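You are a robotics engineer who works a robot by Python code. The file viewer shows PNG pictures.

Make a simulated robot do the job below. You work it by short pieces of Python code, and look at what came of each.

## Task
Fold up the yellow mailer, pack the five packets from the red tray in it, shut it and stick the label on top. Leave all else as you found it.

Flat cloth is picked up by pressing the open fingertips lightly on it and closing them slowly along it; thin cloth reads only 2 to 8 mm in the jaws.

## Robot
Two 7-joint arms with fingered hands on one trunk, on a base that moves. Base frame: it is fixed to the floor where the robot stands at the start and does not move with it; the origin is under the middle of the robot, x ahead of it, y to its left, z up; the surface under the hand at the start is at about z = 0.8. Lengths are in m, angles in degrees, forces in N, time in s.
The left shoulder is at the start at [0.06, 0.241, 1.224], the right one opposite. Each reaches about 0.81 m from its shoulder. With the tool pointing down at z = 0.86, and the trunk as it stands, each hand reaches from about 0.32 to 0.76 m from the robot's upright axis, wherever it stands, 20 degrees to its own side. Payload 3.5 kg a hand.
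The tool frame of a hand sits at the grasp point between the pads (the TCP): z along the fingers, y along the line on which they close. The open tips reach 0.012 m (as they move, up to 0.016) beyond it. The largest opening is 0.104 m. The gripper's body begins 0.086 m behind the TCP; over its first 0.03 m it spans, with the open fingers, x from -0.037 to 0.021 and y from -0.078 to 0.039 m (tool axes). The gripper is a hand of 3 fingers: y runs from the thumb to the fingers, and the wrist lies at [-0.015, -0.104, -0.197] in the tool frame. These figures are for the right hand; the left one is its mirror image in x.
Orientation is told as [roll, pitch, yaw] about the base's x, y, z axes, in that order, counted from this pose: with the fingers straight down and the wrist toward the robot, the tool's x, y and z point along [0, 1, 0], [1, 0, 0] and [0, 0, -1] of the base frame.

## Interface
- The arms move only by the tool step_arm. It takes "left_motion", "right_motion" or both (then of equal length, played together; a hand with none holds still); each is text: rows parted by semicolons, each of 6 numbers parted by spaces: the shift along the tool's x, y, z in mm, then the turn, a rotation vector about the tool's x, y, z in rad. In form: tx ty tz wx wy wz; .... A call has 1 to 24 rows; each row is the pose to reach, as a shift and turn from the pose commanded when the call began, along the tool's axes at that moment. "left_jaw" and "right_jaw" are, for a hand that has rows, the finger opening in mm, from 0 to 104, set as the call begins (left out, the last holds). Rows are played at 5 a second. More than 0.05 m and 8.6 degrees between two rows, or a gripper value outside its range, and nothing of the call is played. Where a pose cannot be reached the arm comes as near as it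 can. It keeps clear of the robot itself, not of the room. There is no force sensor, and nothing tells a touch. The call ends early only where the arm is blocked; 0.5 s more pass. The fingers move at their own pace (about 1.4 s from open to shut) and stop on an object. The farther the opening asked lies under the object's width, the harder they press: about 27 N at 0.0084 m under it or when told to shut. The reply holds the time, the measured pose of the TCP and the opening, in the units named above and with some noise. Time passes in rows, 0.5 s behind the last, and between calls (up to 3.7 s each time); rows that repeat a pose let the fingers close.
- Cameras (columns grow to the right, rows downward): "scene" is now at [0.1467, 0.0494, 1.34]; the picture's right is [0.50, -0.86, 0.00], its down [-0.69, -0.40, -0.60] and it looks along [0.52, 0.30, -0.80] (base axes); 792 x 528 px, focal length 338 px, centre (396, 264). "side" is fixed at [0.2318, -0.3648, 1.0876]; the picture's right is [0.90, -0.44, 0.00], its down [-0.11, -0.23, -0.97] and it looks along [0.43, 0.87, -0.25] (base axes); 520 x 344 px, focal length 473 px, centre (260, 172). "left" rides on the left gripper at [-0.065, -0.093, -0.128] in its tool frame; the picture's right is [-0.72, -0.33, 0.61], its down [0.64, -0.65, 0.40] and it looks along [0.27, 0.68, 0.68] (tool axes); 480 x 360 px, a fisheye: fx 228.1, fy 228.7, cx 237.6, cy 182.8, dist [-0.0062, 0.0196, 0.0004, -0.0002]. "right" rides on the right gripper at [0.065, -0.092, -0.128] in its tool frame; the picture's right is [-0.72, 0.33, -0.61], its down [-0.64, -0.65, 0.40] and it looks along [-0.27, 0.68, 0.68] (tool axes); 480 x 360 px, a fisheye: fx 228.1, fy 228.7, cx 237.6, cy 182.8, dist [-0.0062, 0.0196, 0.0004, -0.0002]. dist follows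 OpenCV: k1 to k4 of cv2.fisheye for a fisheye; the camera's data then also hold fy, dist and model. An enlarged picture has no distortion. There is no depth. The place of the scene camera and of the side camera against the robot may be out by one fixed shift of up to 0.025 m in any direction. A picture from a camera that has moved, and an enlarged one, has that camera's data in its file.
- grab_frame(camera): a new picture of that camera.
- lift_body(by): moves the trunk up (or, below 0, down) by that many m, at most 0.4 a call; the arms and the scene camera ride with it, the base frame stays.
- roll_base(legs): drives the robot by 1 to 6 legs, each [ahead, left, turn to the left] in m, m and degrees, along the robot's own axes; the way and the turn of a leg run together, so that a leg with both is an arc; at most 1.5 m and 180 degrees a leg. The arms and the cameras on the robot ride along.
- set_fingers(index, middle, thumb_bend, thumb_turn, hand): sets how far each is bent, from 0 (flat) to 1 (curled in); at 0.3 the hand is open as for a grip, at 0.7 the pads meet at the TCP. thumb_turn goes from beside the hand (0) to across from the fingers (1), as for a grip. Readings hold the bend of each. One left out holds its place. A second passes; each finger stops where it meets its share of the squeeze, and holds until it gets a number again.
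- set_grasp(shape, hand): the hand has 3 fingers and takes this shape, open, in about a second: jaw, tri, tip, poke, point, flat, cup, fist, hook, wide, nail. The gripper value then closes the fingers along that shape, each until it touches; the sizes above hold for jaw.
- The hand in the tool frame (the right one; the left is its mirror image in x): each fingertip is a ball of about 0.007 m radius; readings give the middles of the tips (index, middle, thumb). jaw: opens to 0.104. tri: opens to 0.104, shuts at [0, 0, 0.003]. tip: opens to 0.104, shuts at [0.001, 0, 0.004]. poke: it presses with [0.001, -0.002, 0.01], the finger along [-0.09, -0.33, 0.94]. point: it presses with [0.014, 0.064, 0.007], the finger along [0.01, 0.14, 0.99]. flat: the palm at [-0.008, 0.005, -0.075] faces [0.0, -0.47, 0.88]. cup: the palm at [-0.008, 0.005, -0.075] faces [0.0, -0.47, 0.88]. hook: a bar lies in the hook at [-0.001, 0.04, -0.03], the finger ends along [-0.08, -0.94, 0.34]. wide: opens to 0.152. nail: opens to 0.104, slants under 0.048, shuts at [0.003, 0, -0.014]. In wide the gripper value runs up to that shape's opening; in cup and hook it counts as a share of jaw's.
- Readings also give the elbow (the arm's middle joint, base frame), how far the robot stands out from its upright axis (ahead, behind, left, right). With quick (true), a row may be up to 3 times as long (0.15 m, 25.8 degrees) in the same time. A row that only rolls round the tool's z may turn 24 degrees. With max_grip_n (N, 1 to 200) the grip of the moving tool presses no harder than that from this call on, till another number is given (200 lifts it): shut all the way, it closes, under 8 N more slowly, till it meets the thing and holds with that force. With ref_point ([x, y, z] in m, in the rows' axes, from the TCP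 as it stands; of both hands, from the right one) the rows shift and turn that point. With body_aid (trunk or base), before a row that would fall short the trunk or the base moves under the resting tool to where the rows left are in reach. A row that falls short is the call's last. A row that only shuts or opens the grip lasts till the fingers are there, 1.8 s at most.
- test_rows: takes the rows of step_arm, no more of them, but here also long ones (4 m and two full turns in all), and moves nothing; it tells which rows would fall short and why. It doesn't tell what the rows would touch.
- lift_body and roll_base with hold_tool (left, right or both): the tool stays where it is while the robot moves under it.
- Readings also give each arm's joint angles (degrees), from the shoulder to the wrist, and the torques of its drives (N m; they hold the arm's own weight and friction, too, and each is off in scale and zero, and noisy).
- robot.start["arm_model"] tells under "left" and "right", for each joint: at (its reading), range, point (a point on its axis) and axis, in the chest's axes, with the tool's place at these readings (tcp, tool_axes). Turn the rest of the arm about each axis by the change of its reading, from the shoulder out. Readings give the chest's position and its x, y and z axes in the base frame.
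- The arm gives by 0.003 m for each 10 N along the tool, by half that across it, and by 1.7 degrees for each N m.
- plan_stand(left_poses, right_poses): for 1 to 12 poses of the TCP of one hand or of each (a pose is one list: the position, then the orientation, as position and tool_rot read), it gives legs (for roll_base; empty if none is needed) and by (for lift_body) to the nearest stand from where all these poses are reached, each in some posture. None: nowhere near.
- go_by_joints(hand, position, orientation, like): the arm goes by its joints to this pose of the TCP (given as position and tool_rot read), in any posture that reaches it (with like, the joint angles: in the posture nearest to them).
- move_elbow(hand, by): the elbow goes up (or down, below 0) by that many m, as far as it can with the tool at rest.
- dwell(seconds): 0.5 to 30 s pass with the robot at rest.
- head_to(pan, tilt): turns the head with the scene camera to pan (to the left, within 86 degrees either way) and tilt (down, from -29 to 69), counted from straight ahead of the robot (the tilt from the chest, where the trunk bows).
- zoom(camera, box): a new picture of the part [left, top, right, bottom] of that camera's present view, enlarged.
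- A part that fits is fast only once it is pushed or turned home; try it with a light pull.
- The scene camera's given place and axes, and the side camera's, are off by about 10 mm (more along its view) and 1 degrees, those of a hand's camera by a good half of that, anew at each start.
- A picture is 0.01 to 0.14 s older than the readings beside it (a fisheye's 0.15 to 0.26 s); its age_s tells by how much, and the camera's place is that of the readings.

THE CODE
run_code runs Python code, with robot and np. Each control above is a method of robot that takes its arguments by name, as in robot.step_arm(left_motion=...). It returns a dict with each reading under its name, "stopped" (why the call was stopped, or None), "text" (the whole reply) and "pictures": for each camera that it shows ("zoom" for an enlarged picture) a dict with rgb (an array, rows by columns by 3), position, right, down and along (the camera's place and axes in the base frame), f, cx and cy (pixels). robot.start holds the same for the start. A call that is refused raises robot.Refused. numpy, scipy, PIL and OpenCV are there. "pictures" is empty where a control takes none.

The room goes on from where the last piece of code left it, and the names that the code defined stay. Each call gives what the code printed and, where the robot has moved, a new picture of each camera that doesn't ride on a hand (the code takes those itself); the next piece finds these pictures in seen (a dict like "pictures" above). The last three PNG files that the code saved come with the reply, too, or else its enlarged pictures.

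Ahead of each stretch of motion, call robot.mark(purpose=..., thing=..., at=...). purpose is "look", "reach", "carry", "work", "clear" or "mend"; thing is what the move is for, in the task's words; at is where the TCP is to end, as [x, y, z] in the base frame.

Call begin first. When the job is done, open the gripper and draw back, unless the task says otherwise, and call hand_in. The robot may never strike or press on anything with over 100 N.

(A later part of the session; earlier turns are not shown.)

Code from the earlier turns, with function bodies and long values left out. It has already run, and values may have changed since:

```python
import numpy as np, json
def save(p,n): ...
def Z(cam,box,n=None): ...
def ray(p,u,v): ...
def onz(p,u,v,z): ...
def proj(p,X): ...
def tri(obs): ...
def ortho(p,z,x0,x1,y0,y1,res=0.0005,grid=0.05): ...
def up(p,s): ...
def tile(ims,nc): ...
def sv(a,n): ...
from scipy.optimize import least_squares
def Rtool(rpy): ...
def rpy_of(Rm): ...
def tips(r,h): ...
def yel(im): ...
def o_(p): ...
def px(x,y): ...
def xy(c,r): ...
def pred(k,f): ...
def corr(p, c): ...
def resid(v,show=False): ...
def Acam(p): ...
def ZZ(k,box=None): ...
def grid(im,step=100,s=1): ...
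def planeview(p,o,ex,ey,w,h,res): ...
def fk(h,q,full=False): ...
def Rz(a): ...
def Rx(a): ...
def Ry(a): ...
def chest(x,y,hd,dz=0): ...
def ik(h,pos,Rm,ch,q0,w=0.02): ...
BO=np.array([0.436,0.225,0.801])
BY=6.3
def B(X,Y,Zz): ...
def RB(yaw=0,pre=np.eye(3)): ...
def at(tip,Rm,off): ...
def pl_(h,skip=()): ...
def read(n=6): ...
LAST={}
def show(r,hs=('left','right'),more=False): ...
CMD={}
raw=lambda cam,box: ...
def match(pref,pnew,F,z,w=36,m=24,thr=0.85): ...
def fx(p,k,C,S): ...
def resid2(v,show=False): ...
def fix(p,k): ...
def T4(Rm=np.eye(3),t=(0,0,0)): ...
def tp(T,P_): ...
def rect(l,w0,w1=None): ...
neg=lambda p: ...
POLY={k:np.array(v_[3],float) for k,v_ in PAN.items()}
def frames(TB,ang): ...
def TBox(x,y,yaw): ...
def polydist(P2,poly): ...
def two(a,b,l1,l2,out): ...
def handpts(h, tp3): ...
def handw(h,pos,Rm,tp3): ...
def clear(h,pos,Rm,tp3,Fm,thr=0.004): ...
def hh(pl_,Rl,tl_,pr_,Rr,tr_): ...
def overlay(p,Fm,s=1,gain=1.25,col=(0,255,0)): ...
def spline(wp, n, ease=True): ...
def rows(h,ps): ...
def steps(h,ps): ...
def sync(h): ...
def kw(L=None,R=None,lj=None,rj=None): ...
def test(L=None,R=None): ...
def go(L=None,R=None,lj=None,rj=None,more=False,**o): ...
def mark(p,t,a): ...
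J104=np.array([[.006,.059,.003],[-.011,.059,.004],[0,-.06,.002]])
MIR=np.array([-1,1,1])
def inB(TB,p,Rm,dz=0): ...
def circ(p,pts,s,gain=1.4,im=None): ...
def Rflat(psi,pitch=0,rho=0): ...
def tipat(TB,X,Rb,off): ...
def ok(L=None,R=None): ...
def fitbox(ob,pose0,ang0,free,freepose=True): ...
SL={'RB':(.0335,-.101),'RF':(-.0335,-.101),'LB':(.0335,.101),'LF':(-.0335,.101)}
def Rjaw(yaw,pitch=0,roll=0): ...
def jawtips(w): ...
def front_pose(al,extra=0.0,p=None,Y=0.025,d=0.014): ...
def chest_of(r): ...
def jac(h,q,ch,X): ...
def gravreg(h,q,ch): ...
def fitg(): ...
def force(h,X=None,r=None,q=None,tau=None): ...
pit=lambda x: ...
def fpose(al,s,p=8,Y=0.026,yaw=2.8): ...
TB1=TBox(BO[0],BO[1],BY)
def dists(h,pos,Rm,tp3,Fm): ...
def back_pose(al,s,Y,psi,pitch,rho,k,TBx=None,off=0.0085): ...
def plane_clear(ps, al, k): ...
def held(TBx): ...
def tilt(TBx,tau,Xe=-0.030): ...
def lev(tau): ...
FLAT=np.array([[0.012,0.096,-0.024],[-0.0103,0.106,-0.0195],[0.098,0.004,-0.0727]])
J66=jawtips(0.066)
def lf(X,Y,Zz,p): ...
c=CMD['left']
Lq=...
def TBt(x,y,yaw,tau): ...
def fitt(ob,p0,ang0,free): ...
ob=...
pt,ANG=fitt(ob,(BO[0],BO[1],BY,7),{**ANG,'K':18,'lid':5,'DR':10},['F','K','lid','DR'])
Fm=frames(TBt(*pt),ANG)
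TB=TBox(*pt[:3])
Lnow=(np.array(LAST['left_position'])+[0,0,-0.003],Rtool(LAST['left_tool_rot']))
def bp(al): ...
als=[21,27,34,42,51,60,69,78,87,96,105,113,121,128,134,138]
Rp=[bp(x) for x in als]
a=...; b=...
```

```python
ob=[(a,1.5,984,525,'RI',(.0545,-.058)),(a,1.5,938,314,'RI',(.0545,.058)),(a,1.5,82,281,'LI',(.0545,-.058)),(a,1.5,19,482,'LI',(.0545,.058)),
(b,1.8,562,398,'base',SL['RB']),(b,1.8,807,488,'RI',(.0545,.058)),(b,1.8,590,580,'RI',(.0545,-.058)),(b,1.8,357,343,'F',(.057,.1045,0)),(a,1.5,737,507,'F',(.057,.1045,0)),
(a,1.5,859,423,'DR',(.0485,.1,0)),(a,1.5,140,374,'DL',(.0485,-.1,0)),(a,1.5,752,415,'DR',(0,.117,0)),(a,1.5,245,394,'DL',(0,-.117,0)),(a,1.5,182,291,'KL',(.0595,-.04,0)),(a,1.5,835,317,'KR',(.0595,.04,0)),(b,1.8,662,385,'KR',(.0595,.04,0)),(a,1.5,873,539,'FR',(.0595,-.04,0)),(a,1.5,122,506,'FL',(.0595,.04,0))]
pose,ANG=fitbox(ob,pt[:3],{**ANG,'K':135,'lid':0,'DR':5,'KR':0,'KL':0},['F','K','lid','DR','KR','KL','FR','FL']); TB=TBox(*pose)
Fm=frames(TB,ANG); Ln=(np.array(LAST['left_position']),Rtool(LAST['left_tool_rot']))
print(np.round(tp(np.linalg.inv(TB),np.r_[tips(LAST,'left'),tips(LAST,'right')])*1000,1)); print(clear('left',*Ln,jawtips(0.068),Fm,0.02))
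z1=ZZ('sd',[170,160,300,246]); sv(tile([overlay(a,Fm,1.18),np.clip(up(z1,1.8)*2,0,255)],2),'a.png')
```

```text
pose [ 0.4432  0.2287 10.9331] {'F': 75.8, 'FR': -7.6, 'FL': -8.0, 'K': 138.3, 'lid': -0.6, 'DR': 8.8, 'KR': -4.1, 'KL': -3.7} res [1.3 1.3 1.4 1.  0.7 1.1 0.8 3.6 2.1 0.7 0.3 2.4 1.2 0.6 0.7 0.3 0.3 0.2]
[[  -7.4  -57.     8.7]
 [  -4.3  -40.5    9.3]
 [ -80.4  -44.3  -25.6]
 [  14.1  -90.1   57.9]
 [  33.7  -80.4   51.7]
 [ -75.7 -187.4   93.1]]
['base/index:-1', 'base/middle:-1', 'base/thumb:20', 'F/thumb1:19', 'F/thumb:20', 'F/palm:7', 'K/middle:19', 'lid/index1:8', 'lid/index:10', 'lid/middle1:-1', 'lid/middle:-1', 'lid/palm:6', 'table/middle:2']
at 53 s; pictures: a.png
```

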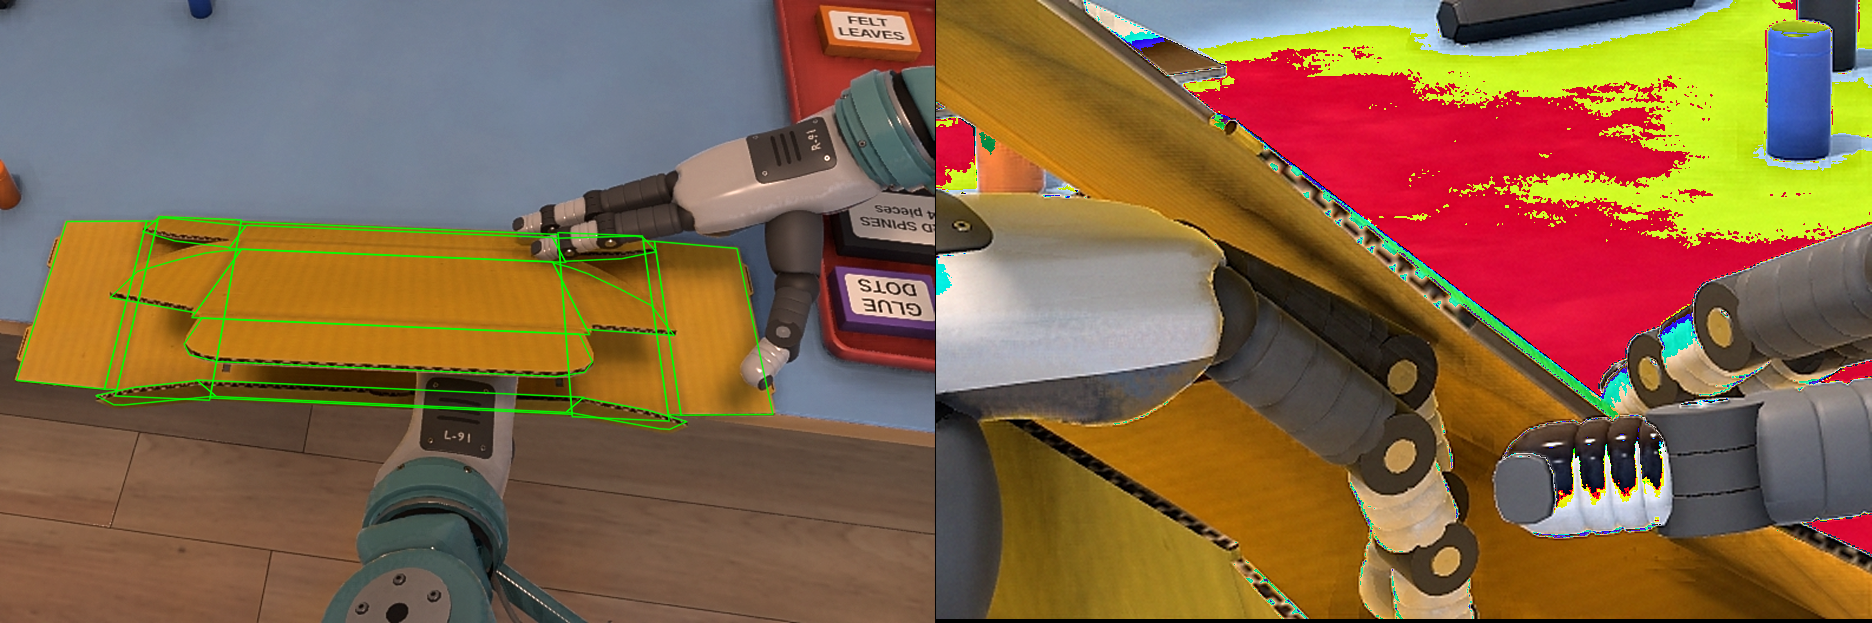

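```python
r=robot.dwell(seconds=6); show(r,more=True); print('L',force('left',tips(LAST,'left')[0]),'R',force('right',tips(LAST,'right')[0]))
print(r['text'][:200])
```

```text
t 59.5 stopped: None
left: p[0.4068, 0.1731, 0.7967] r[0.2, -25.7, 6.6] w0.0671 b[0.44, 0.46, 0.43, 1.0] q[8.8, 7.0, -65.1, 102.8, -51.7, -68.7, 68.9] dev mm [2.2 0.9 9.3] deg [ 0.4 -1.7  0.4]
   tips(tool) [[-0.0057, 0.0403, 0.004], [0.0112, 0.0391, 0.004], [0.0015, -0.0425, 0.0029]] tau [-3.43, -0.91, -1.08, -0.5, 2.75, -0.62, -0.06] elbow [0.0657, 0.3946, 0.9227]
right: p[0.4983, 0.0535, 0.8207] r[0.3, -6.7, 100.3] w0.1222 b[0.0, 0.0, 0.39, 0.08] q[48.8, 44.8, -61.1, 87.1, 98.9, -58.6, -67.5] dev mm [-0.9 -1.1  1.6] deg [ 0.5  0.4 -0.6]
   tips(tool) [[0.0095, 0.0971, -0.0264], [-0.0101, 0.1062, -0.0192], [0.0984, 0.0035, -0.0722]] tau [10.93, 3.24, 3.24, 3.38, 0.43, -0.33, 0.0] elbow [0.3379, -0.2518, 1.0601]
L [ 2.5  2.2 15.4] R [ 2.5 -2.5  3.5]
t: 59.5
left_position: [0.4068, 0.1731, 0.7967]
left_tool_rot: [0.2, -25.7, 6.6]
left_gripper_width: 0.0671
left_shape: jaw
left_bend: [0.44, 0.46, 0.43, 1.0]
left_fingertips: [[-0.0057, 0.0403, 0.004
at 59 s; pictures: scene, side
```

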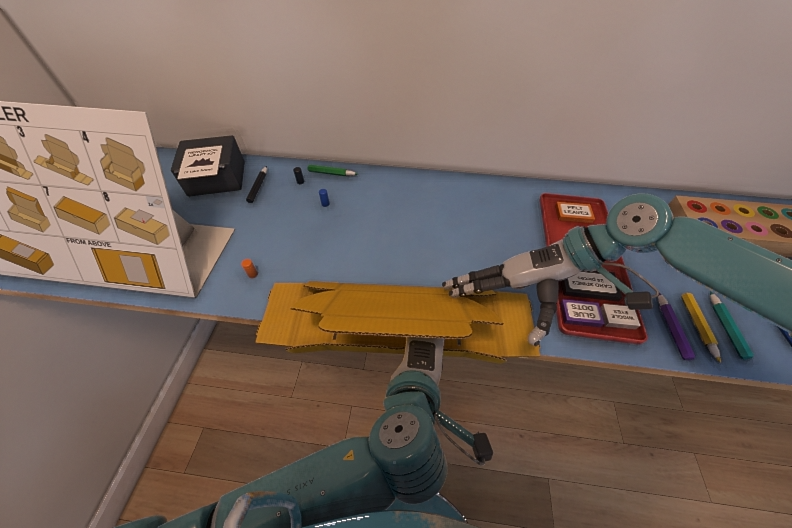

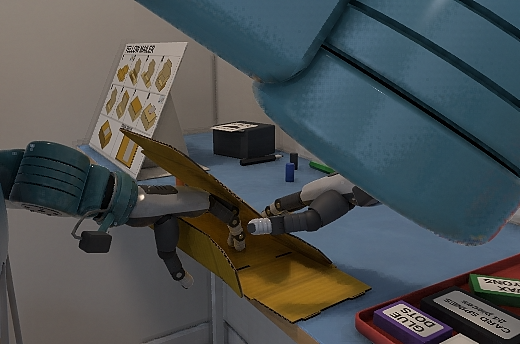

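```python
def earpt(k,Fm,u,s,off=0.0085):
    sg=1 if k in('FL','KR') else -1
    return tp(Fm[k],[u,sg*s,-off])
def tipw(X,TBx,Rb,off): Rm=TBx[:3,:3]@Rb; return (np.array(X)-Rm@off,Rm)
Rp=[back_pose(x,s,-0.088,90,8,0,0,TB,off=0.008) for x,s in[(134,.072),(122,.074),(106,.076),(90,.077),(76,.078),(64,.076),(54,.070)]]
Fm=frames(TB,{**ANG,'K':66})
e0=tipw(earpt('KR',Fm,0.046,0.026,0.022),TB,Rflat(93,0,0),FLAT[0])
Rp+=spline([Rp[-1],e0],4,False)
print([clear('right',*x,FLAT,Fm,0.005) for x in Rp[5:]])
if ok(R=Rp):
    mark('reach','right back ear of the yellow mailer',Rp[-1][0]); r=go(R=Rp)
    Ft=frames(TB,{**ANG,'K':68}); a=ZZ('sc',[240,130,630,390]); b=ZZ('sd',[80,60,480,335]); rr_=ZZ('R'); l=ZZ('L')
    sv(tile([grid(overlay(b,Ft,1.8)),grid(overlay(rr_,Ft,1.8,1.6))],2),'b.png'); sv(grid(overlay(a,Ft,1.5)),'a.png')
```

```text
[['lid/index:-3', 'DR/index1:-11', 'DR/index:-9'], ['DR/index1:1', 'DR/index:3'], [], [], [], ['KR/index:4', 'table/middle:3']]
t 62.2 stopped: None
left: p[0.4072, 0.1719, 0.7969] r[0.2, -25.6, 6.5] w0.0674 b[0.44, 0.45, 0.43, 1.0] q[8.7, 7.0, -65.1, 102.8, -51.7, -68.7, 69.0] dev mm [ 2.6 -0.3  9.5] deg [ 0.4 -1.6  0.3]
right: p[0.6003, 0.009, 0.7879] r[0.1, 0.0, 103.8] w0.1202 b[0.0, 0.0, 0.39, 0.08] q[60.8, 28.2, -61.3, 43.6, 100.1, -72.5, -92.6] dev mm [-1.2 -1.7 -3.6] deg [-0.   0.1 -0.1]
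at 62 s; pictures: scene, side, b.png, a.png
```

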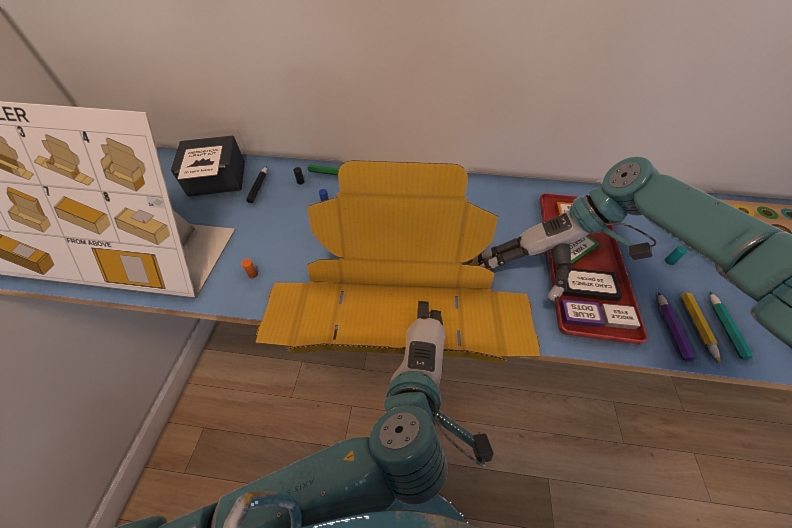

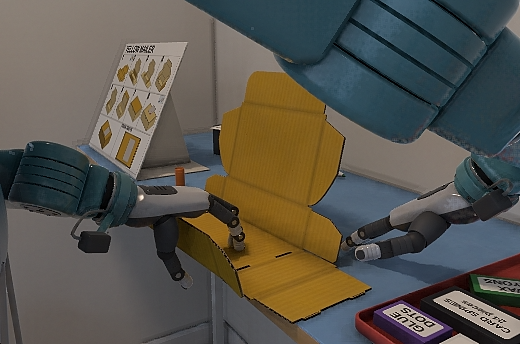

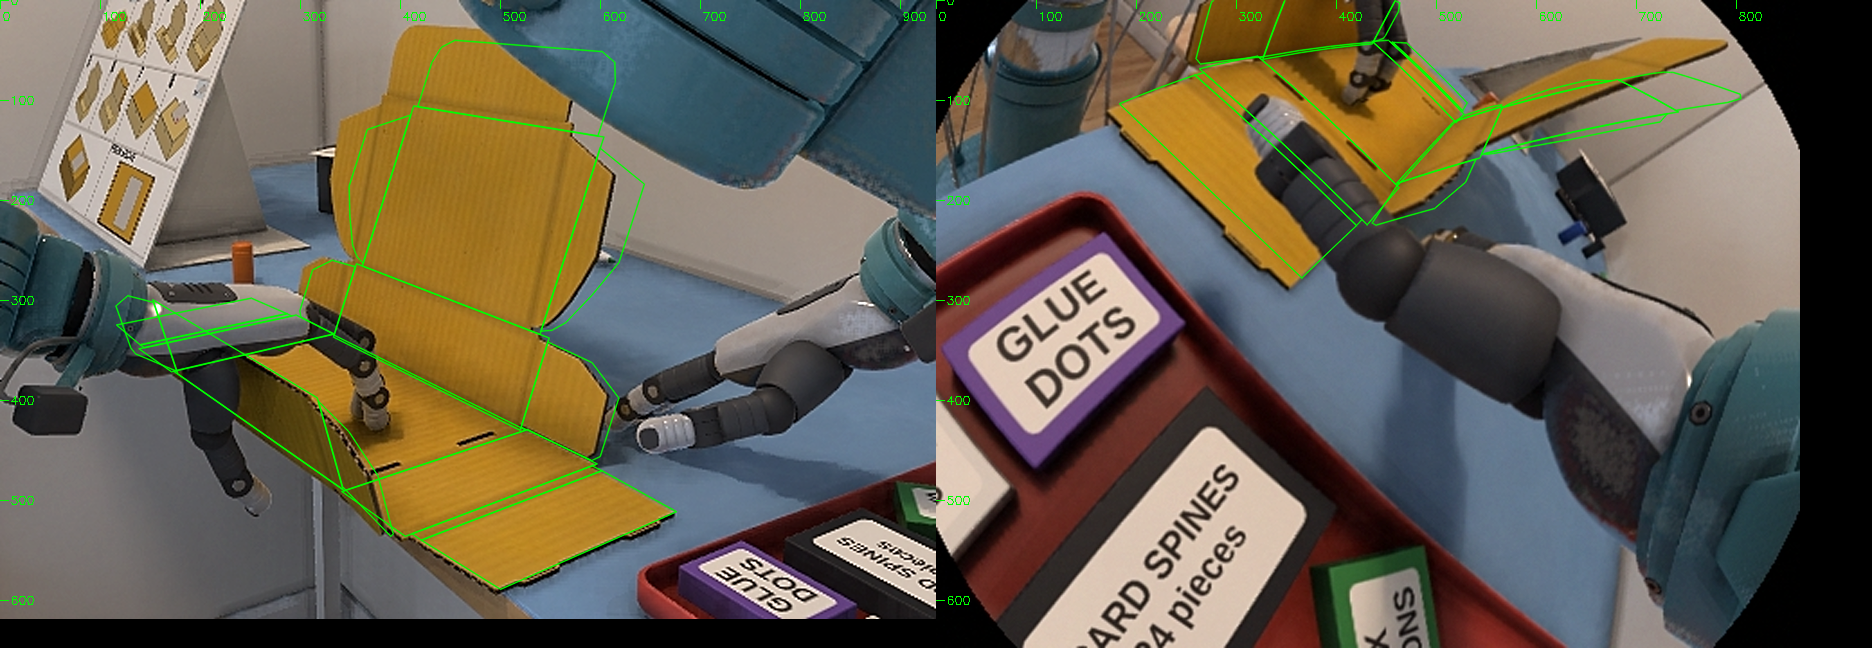

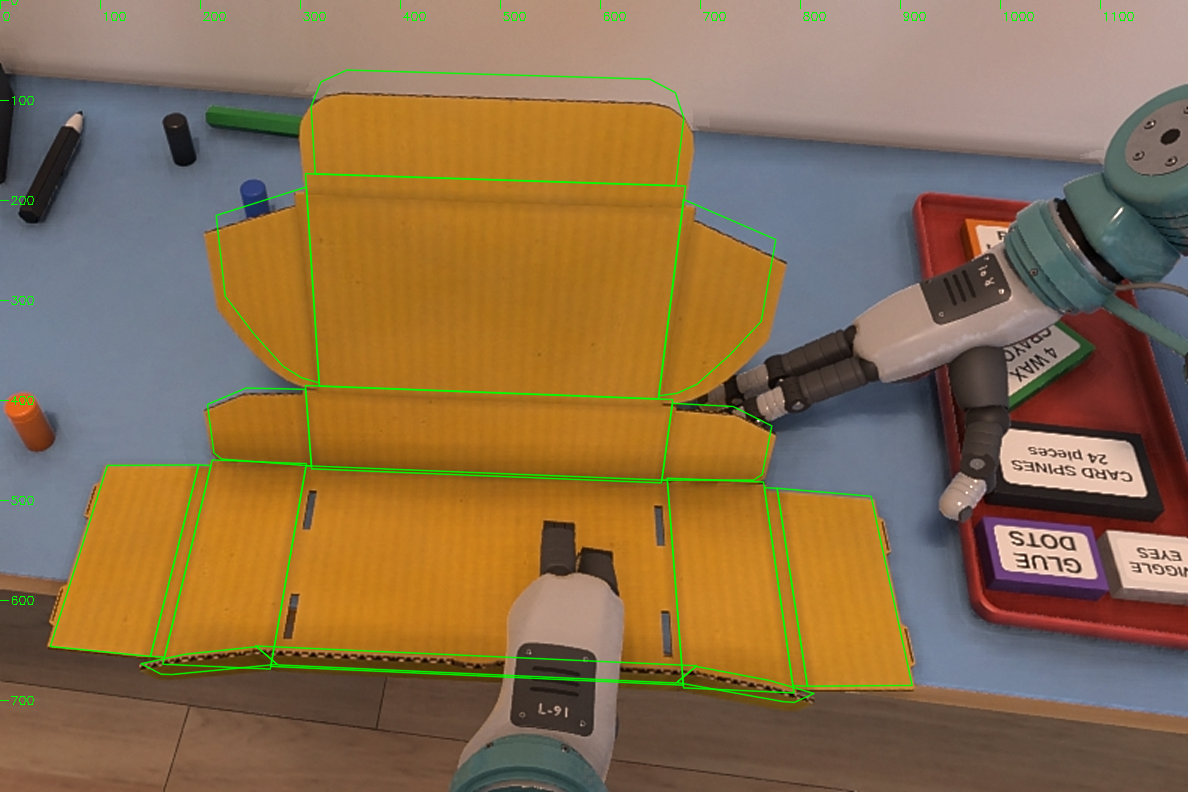

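```python
ob=[(a,1.5,659,525,'base',SL['RB']),(a,1.5,667,634,'base',SL['RF']),(a,1.5,310,509,'base',SL['LB']),(a,1.5,291,616,'base',SL['LF']),(b,1.8,476,438,'base',SL['RB']),(a,1.5,913,689,'RI',(.0545,-.058)),(a,1.5,48,647,'LI',(.0545,.058)),
(a,1.5,786,264,'DR',(.0485,.1)),(b,1.8,612,175,'DR',(.0485,.1)),(a,1.5,204,233,'DL',(.0485,-.1)),(a,1.5,695,207,'lid',(.124,-.0965)),(a,1.5,297,193,'lid',(.124,.0965)),(b,1.8,603,396,'KR',(.0595,.04)),(a,1.5,206,408,'KL',(.0595,-.04))]
pose,ANG=fitbox(ob,pose,{**ANG,'K':74},['K','DR','KR']); TB=TBox(*pose); Fm=frames(TB,ANG)
def lf(X,Y,Zz,p,TBx=None,J=J66): return tipat(TB if TBx is None else TBx,(X,Y,Zz),Rjaw(0,p),J[0]*MIR)
TBn=TBox(0.437,0.228,6.0); c=CMD['left']; l1=(c[0]+[0,0,0.020],c[1])
Lp=[(c[0]+[0,0,0.012],c[1]),l1]+spline([l1,lf(0.0,-0.01,0.022,19,TBn),lf(0.003,0.022,0.015,15,TBn)],7)
c=CMD['right']; q1=tipw(earpt('KR',Fm,0.046,0.026,0.010),TB,Rflat(93,0,0),FLAT[0]); q2=tipw(earpt('KR',frames(TBn,ANG),0.046,0.026,0.0085),TBn,Rflat(96,0,0),FLAT[0])
print(clear('right',*q1,FLAT,Fm),clear('right',*q2,FLAT,frames(TBn,ANG)),np.round(q2[0]-q1[0],3),[clear('left',*x,J66,Fm) for x in Lp[1:]])
Rp=[((c[0]+q1[0])/2,q1[1]),q1,q1]+spline([q1,q2],6)
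if ok(Lp,Rp):
    mark('work','turn the yellow mailer square to the table edge',Rp[-1][0]); r=go(Lp,Rp)
    Ft=frames(TBn,ANG); a=ZZ('sc',[240,190,600,400]); b=ZZ('sd',[100,130,420,340])
    sv(grid(overlay(a,Ft,1.5)),'a.png'); sv(grid(overlay(b,Ft,2)),'b.png')
```

```text
pose [ 0.4421  0.2284 10.6889] {'F': 75.8, 'FR': -7.6, 'FL': -8.0, 'K': 75.7, 'lid': -0.6, 'DR': 12.7, 'KR': 1.7, 'KL': -3.7} res [0.3 0.8 0.4 0.7 0.9 0.5 1.  1.1 1.3 1.1 1.2 0.1 0.7 1. ]
['KR/index:-3'] ['KR/index:-3'] [-0.02 -0.01  0.  ] [[], [], [], [], [], [], [], []]
t 64.4 stopped: None
left: p[0.3982, 0.2527, 0.8068] r[0.0, -15.0, 5.9] w0.0669 b[0.44, 0.45, 0.44, 1.0] q[9.3, 18.7, -56.0, 118.3, -29.5, -73.2, 56.3] dev mm [ 0.5  0.7 -1.7] deg [-0.   0.  -0.1]
right: p[0.5606, -0.0073, 0.8002] r[-0.1, 0.2, 101.9] w0.1202 b[0.0, 0.0, 0.39, 0.08] q[55.3, 41.1, -62.7, 67.7, 100.3, -66.8, -80.5] dev mm [-0.3 -2.  -1.2] deg [-0.2 -0.1 -0.1]
at 64 s; pictures: scene, side, a.png, b.png
```

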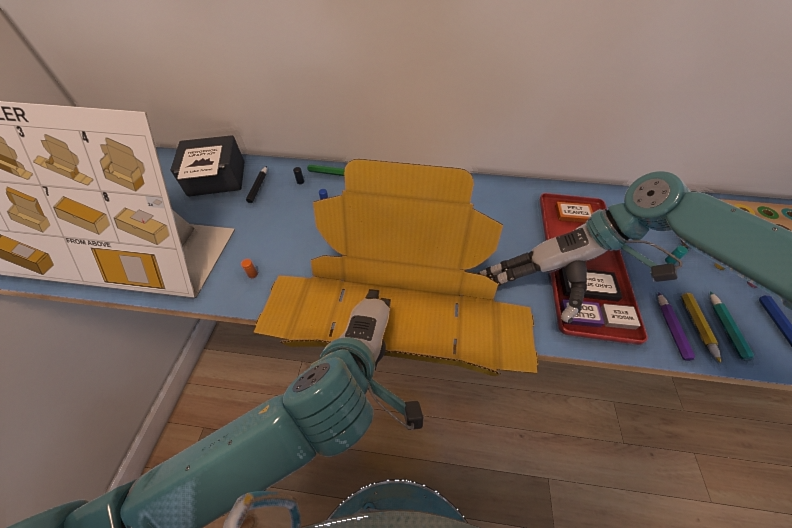

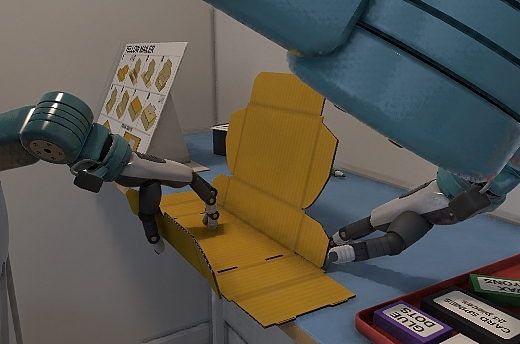

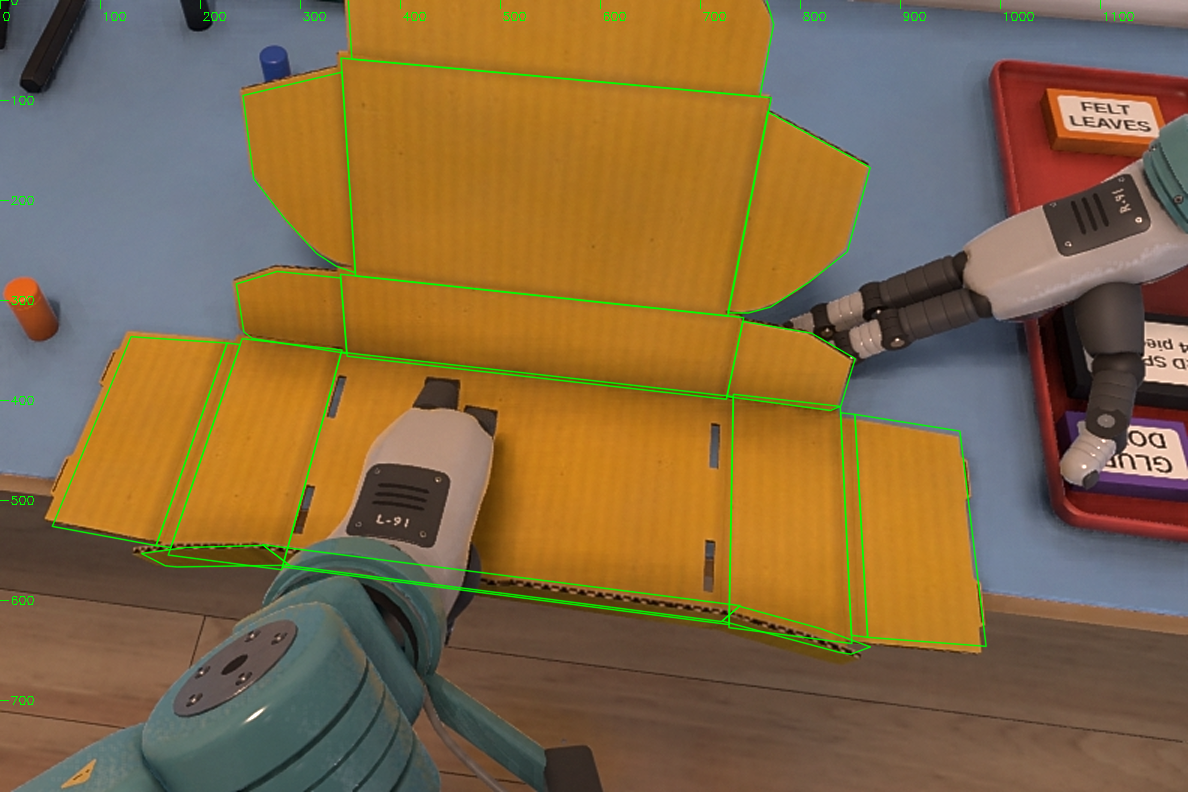

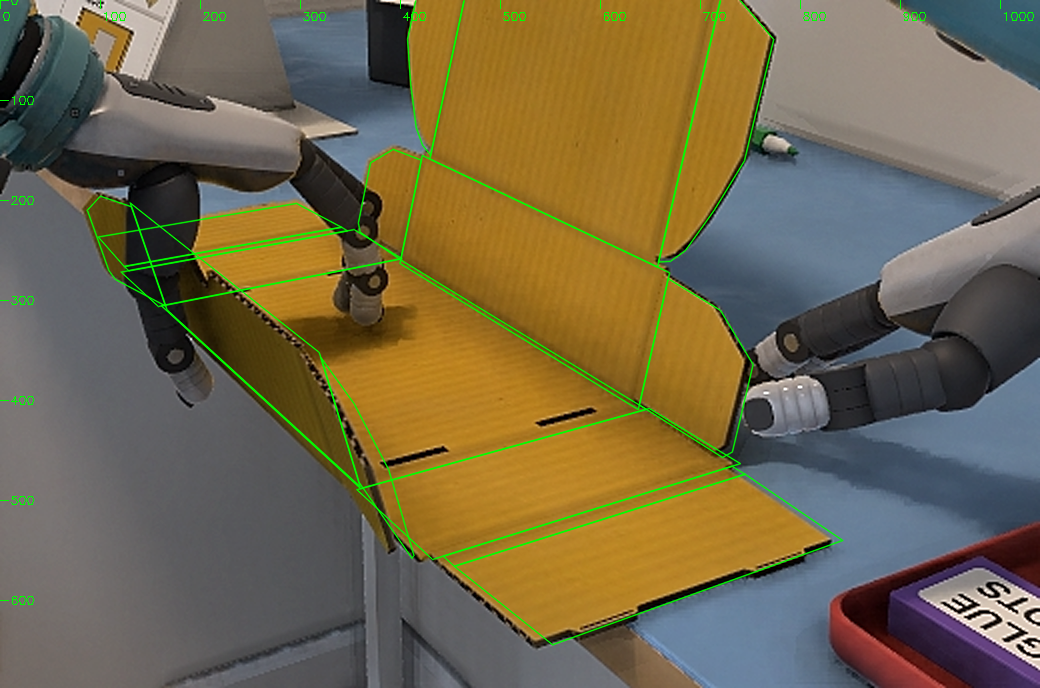

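```python
ob=[(a,1.5,715,445,'base',SL['RB']),(a,1.5,709,566,'base',SL['RF']),(a,1.5,337,397,'base',SL['LB']),(a,1.5,304,509,'base',SL['LF']),(b,2,566,417,'base',SL['RB']),(a,1.5,981,653,'RI',(.0545,-.058)),(a,1.5,46,518,'LI',(.0545,.058)),(a,1.5,128,332,'LI',(.0545,-.058)),(b,2,538,643,'RI',(.0545,-.058)),
(a,1.5,869,166,'DR',(.0485,.1)),(a,1.5,242,89,'DL',(.0485,-.1)),(b,2,745,361,'KR',(.0595,.04)),(b,2,303,345,'F',(.057,.1045,0)),(a,1.5,735,612,'F',(.057,.1045,0)),(a,1.5,860,657,'FR',(.0595,-.04,0)),(a,1.5,134,550,'FL',(.0595,.04,0))]
pose,ANG=fitbox(ob,(0.437,0.23,5.5),ANG,['K','F','KR','FR','FL']); TB=TBox(*pose)
def touch_pose(h,k,ang,u,s,Rb,tp3,kf,parts,TBx):
    # hand pose with fingertip kf near (u,s) of panel k, backed off along the normal until the hand just touches
    Fm=frames(TBx,ang); mir=MIR if h=='left' else 1
    for off in np.arange(0.007,0.04,0.0005):
        X=earpt(k,Fm,u,s,off) if k[0] in 'FK' and len(k)==2 else tp(Fm[k],[u,s,-off])
        ps=tipw(X,TBx,Rb,tp3[kf]*mir); Pw,rad,nm=handw(h,*ps,tp3); T=Fm[k]; l=(Pw-T[:3,3])@T[:3,:3]; pd=polydist(l[:,:2],POLY[k])
        d=np.where(pd>0,np.hypot(pd,l[:,2]),-l[:,2])-0.0015-rad
        if d.min()>-0.0003: break
    i=d.argmin(); return ps,(str(nm[i]),np.round(l[i,:2]*1000),round(off*1000))
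KRp=[];FRp=[]
for e_,u_,kf in[(10,.048,0),(25,.051,0),(40,.053,0),(55,.053,0),(70,.036,1),(85,.037,1),(100,.039,1),(115,.041,1),(128,.042,1),(138,.042,1),(146,.042,1)]:
    ps,inf=touch_pose('right','KR',{**ANG,'KR':e_},u_,0.022,Rflat(np.interp(e_,[0,70,146],[96,96,84])),FLAT,kf,None,TB); KRp.append(ps)
    print(e_,inf,np.round(tp(np.linalg.inv(TB),ps[0]+ps[1]@FLAT[1])*1000),clear('right',*ps,FLAT,frames(TB,{**ANG,'KR':e_}),0.003))
for e_,u_,kf in[(-8,.045,1),(8,.046,1),(25,.047,1),(42,.048,1),(58,.050,1),(74,.052,1),(90,.054,1),(105,.036,0),(118,.039,0),(130,.041,0),(139,.042,0),(146,.042,0)]:
    ps,inf=touch_pose('right','FR',{**ANG,'KR':72,'FR':e_},u_,0.022,Rflat(np.interp(e_,[0,70,146],[80,84,96])),FLAT,kf,None,TB); FRp.append(ps)
    print(e_,inf,np.round(tp(np.linalg.inv(TB),ps[0]+ps[1]@FLAT[1])*1000),clear('right',*ps,FLAT,frames(TB,{**ANG,'KR':72,'FR':e_}),0.003),hh(*CMD['left'],J66,*ps,FLAT))
```

```text
pose [0.4363 0.2305 5.2023] {'F': 75.9, 'FR': -8.6, 'FL': -7.4, 'K': 74.6, 'lid': -0.6, 'DR': 12.7, 'KR': 2.1, 'KL': -3.7} res [0.5 0.4 0.3 0.8 0.8 1.1 1.4 0.7 0.7 1.3 0.6 1.1 2.5 2.1 0.3 0.1]
10 ('index', array([63., 39.]), 10) [  92. -141.   18.] ['KR/index:0']
25 ('index', array([51., 22.]), 8) [  77. -142.   22.] ['KR/index:0']
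40 ('index', array([53., 22.]), 8) [  64. -138.   26.] ['KR/index:-0']
55 ('index', array([53., 22.]), 8) [  53. -130.   28.] ['KR/index:-0', 'KR/middle:2']
70 ('middle', array([36., 22.]), 8) [  40. -125.   31.] ['KR/middle:-0']
85 ('middle', array([37., 22.]), 8) [  35. -116.   32.] ['KR/middle:0']
100 ('middle', array([39., 22.]), 8) [  31. -106.   33.] ['KR/middle:-0']
115 ('middle', array([41., 22.]), 8) [ 30. -95.  34.] ['KR/middle:0']
128 ('middle', array([42., 22.]), 8) [ 32. -85.  33.] ['KR/middle:0']
138 ('middle', array([42., 22.]), 8) [ 36. -79.  32.] ['KR/middle:0']
146 ('middle', array([42., 22.]), 8) [ 40. -74.  31.] ['KR/middle:-0']
-8 ('middle', array([ 65., -39.]), 13) [ -87. -147.   18.] ['FR/middle:-0'] (122, np.str_('cam'), np.str_('index'))
8 ('middle', array([ 61., -35.]), 9) [ -71. -151.   22.] ['FR/middle:0'] (129, np.str_('cam'), np.str_('index'))
25 ('middle', array([ 47., -22.]), 8) [ -57. -151.   26.] ['FR/middle:-0'] (134, np.str_('cam'), np.str_('index'))
42 ('middle', array([ 48., -22.]), 8) [ -44. -146.   29.] ['FR/middle:0'] (136, np.str_('cam'), np.str_('index'))
58 ('middle', array([ 50., -22.]), 8) [ -32. -138.   32.] ['FR/middle:-0'] (137, np.str_('cam'), np.str_('index'))
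74 ('middle', array([ 52., -22.]), 8) [ -23. -127.   34.] ['FR/middle:-0'] (129, np.str_('index1'), np.str_('middle'))
90 ('middle', array([ 54., -22.]), 8) [ -16. -113.   36.] ['FR/middle:-0'] (115, np.str_('index1'), np.str_('middle'))
105 ('middle', array([ 58., -12.]), 12) [-10. -97.  28.] ['FR/middle:-0'] (100, np.str_('index'), np.str_('middle'))
118 ('index', array([ 39., -22.]), 8) [-10. -83.  28.] ['FR/index:0', 'FR/middle:0'] (86, np.str_('index'), np.str_('middle'))
130 ('index', array([ 41., -22.]), 8) [-11. -73.  27.] ['FR/index:-0'] (77, np.str_('index'), np.str_('middle'))
139 ('index', array([ 42., -22.]), 8) [-15. -67.  27.] ['FR/index:-0'] (71, np.str_('index'), np.str_('middle'))
146 ('index', array([ 42., -22.]), 8) [-18. -62.  26.] ['FR/index:0'] (68, np.str_('index'), np.str_('middle'))
at 64 s; pictures: none, as the robot has not moved
```

```python
Lh=lf(0.004,0.022,0.002,15); c=CMD['right']
Lp=[lf(0.004,0.022,0.008,15),Lh]; Rp=[c,c]+KRp+[KRp[-1]]*5
if ok(Lp,Rp):
    mark('work','fold the right back ear in',Rp[-1][0]); r=go(Lp,Rp)
    print('L',force('left',tips(LAST,'left')[0]),'R',force('right',tips(LAST,'right')[1]))
    a1=ZZ('sc',[330,250,560,400])
    def rt(X,Y,Zz,psi,p=0,k=1): return tipat(TB,(X,Y,Zz),Rflat(psi,p),FLAT[k])
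    Rp=spline([KRp[-1],rt(0.026,-0.095,0.034,88),rt(0.020,-0.135,0.034,88),rt(-0.01,-0.175,0.032,86),rt(-0.06,-0.192,0.027,83),rt(-0.098,-0.18,0.022,80),rt(-0.104,-0.15,0.018,80)],12)
    print([clear('right',*x,FLAT,frames(TB,{**ANG,'KR':75}),0.005) for x in Rp[3:]])
    if ok(R=Rp):
        mark('reach','right front ear of the yellow mailer',Rp[-1][0]); r=go(R=Rp)
        Ft=frames(TB,{**ANG,'KR':75}); a=ZZ('sc',[330,250,560,400]); b=ZZ('sd',[150,170,380,330])
        sv(tile([grid(overlay(a1,frames(TB,{**ANG,'KR':146}),1.18)),grid(overlay(a,Ft,1.18))],2),'a.png'); sv(grid(overlay(b,Ft,2)),'b.png')
```

```text
t 69.1 stopped: None
left: p[0.397, 0.2537, 0.803] r[0.2, -16.7, 5.4] w0.0669 b[0.44, 0.45, 0.44, 0.99] q[8.5, 19.6, -56.1, 117.4, -31.3, -70.3, 57.7] dev mm [-1.4 -1.5  7.5] deg [ 0.3 -1.7  0.3]
right: p[0.4715, 0.0537, 0.811] r[-0.2, -0.3, 89.3] w0.1202 b[0.0, 0.0, 0.39, 0.08] q[47.8, 49.5, -66.8, 101.1, 81.1, -49.5, -40.8] dev mm [ 0.5 -0.5 -0.8] deg [ 0.3 -0.2  0.1]
L [-5.4 -0.6 14.3] R [-0.5 -1.7  0.9]
[[], [], [], [], [], [], [], [], []]
t 72.0 stopped: None
left: p[0.397, 0.254, 0.8032] r[0.2, -16.7, 5.4] w0.0669 b[0.44, 0.45, 0.44, 0.99] q[8.5, 19.6, -56.1, 117.4, -31.4, -70.4, 57.7] dev mm [-1.4 -1.2  7.7] deg [ 0.3 -1.7  0.3]
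right: p[0.3275, -0.0356, 0.7979] r[-0.2, 0.3, 85.1] w0.1202 b[0.0, 0.0, 0.39, 0.08] q[24.7, 74.7, -66.5, 128.0, 62.5, -31.2, -26.5] dev mm [ 0.3 -2.6 -1.1] deg [-0.3 -0.2 -0.1]
at 72 s; pictures: scene, side, a.png, b.png
```

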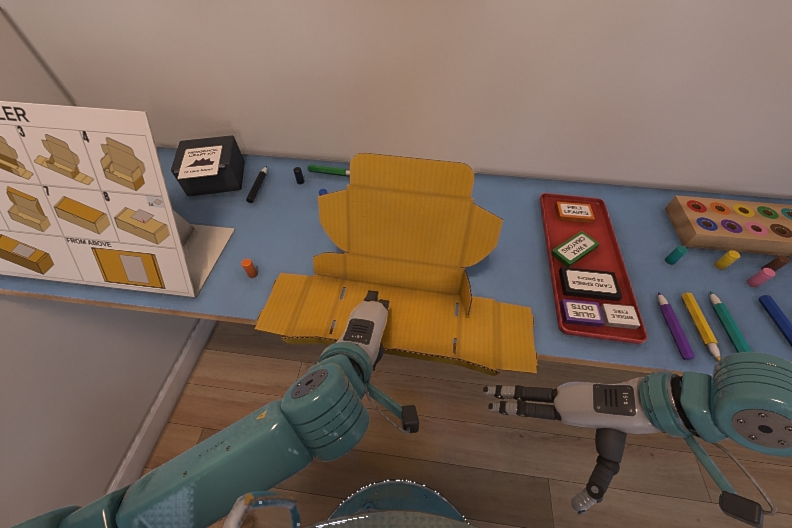

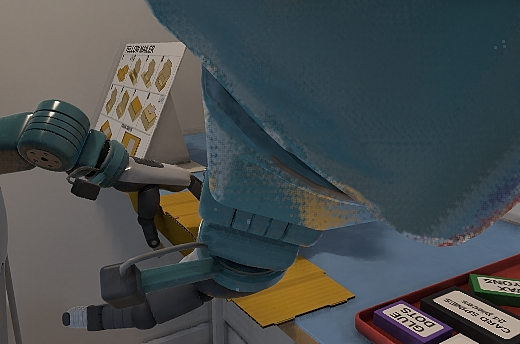

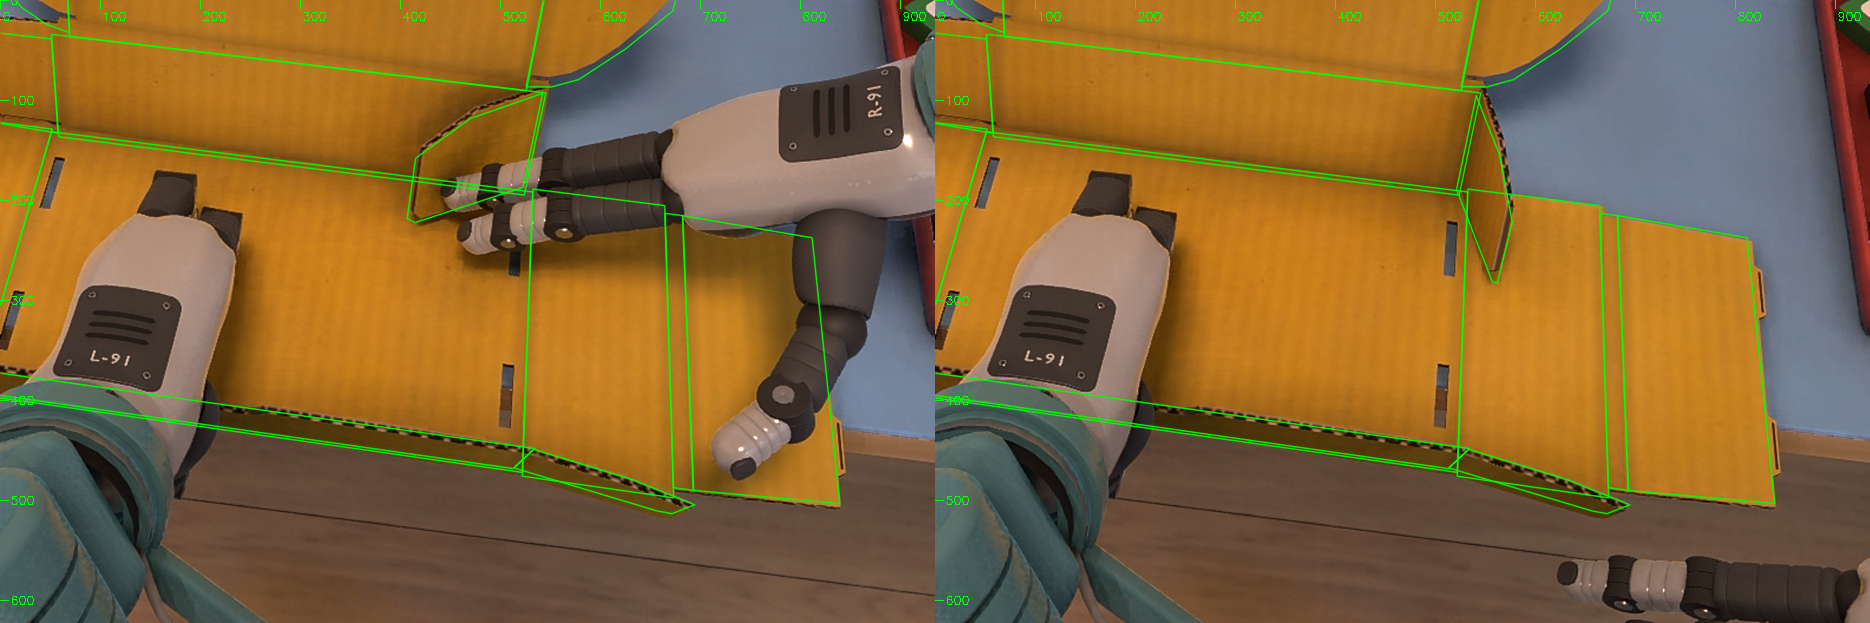

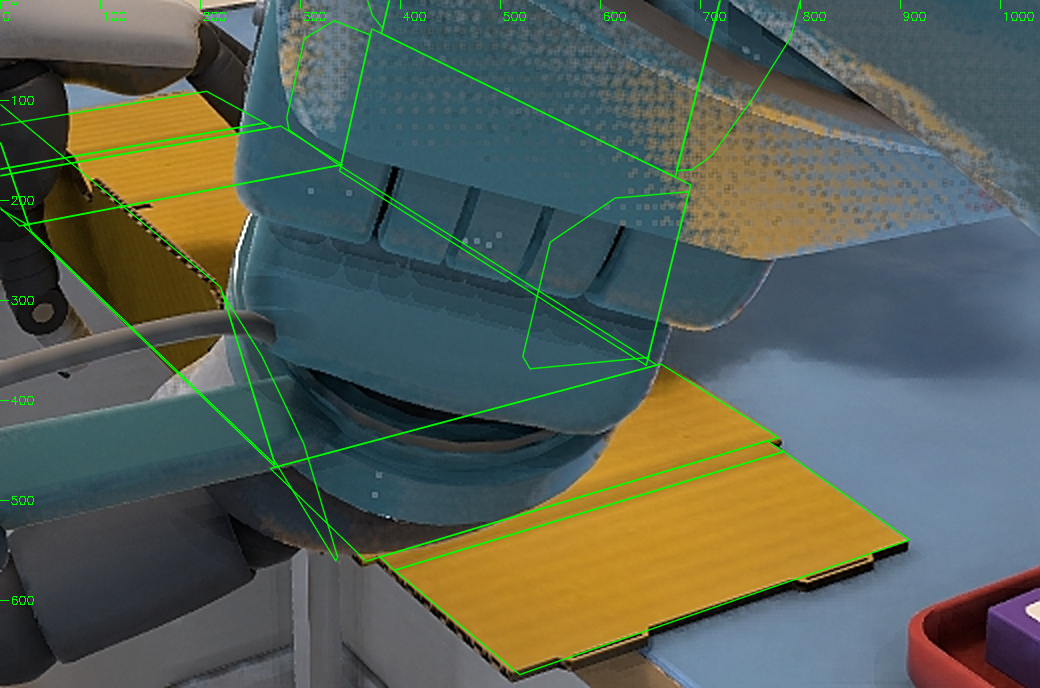

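```python
ANG.update(KR=75,K=71)
Rp=FRp+[FRp[-1]]*5
if ok(R=Rp):
    mark('work','fold the right front ear in',Rp[-1][0]); r=go(R=Rp)
    a1=ZZ('sc',[330,250,560,400])
    Rp=spline([FRp[-1],rt(-0.006,-0.09,0.032,92),rt(-0.006,-0.135,0.036,88,3),rt(-0.03,-0.185,0.045,78,12),rt(-0.085,-0.215,0.045,66,28),rt(-0.085,-0.19,0.02,56,44)],13)
    print([clear('right',*x,FLAT,frames(TB,{**ANG,'FR':75}),0.005) for x in Rp[3:]], clear('right',*Rp[-1],J104,frames(TB,ANG),0.02))
    if ok(R=Rp):
        mark('reach','right side wall of the yellow mailer',Rp[-1][0]); r=go(R=Rp)
        r=robot.set_grasp(shape='jaw',hand='right'); show(r,more=True)
        Ft=frames(TB,{**ANG,'FR':75}); a=ZZ('sc',[330,250,560,400]); b=ZZ('sd',[150,170,380,330])
        sv(tile([grid(overlay(a1,frames(TB,{**ANG,'FR':146}),1.18)),grid(overlay(a,Ft,1.18))],2),'a.png'); sv(grid(overlay(b,Ft,2)),'b.png')
```

```text
t 76.6 stopped: None
left: p[0.402, 0.2562, 0.8022] r[0.3, -17.0, 5.3] w0.0663 b[0.45, 0.44, 0.44, 0.99] q[9.0, 19.6, -55.9, 117.2, -31.1, -70.1, 57.5] dev mm [3.6 1.  6.7] deg [ 0.5 -2.   0.2]
right: p[0.4348, 0.0596, 0.8055] r[0.0, 0.2, 101.1] w0.1204 b[0.0, 0.01, 0.39, 0.08] q[46.7, 48.8, -67.5, 103.9, 83.1, -54.1, -49.7] dev mm [ 0.4 -1.4 -1.3] deg [-0.2 -0.  -0.1]
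[[], [], [], [], [], [], [], [], [], []] []
t 79.9 stopped: None
left: p[0.4008, 0.2555, 0.8036] r[0.2, -16.9, 5.3] w0.0633 b[0.45, 0.45, 0.47, 0.99] q[8.9, 19.6, -55.9, 116.9, -31.0, -69.9, 57.7] dev mm [2.4 0.3 8.1] deg [ 0.4 -1.9  0.2]
right: p[0.3285, -0.0188, 0.7316] r[-0.2, -44.0, 61.1] w0.1204 b[0.0, 0.01, 0.39, 0.08] q[-27.3, 34.6, -11.9, 90.1, 149.7, -45.2, -139.2] dev mm [-1.2 -2.4 -1.2] deg [-0.1 -0.1 -0.2]
t 80.8 stopped: None
left: p[0.4005, 0.2558, 0.8039] r[0.0, -16.9, 5.4] w0.0633 b[0.45, 0.45, 0.47, 0.99] q[8.8, 19.6, -55.9, 117.0, -31.2, -70.0, 57.7] dev mm [2.1 0.6 8.4] deg [ 0.2 -1.9  0.2]
   tips(tool) [[-0.0057, 0.0403, 0.004], [0.0108, 0.0403, 0.0042], [0.0005, -0.0407, 0.0023]] tau [-2.13, 1.17, -0.71, -0.46, 1.96, -1.16, -0.01] elbow [0.0571, 0.4611, 0.9302]
right: p[0.328, -0.019, 0.7318] r[0.1, -44.0, 61.1] w0.0966 b[0.3, 0.28, 0.34, 0.85] q[-27.4, 34.8, -11.9, 90.3, 149.7, -45.0, -139.1] dev mm [-1.7 -2.6 -1. ] deg [ 0.   0.1 -0. ]
   tips(tool) [[0.0052, 0.0588, 0.0023], [-0.0111, 0.061, 0.004], [0.0089, -0.0577, 0.002]] tau [1.41, 5.89, 1.83, 3.99, 0.43, -0.65, 0.14] elbow [0.0523, -0.2822, 0.9972]
at 81 s; pictures: scene, side, a.png, b.png
```

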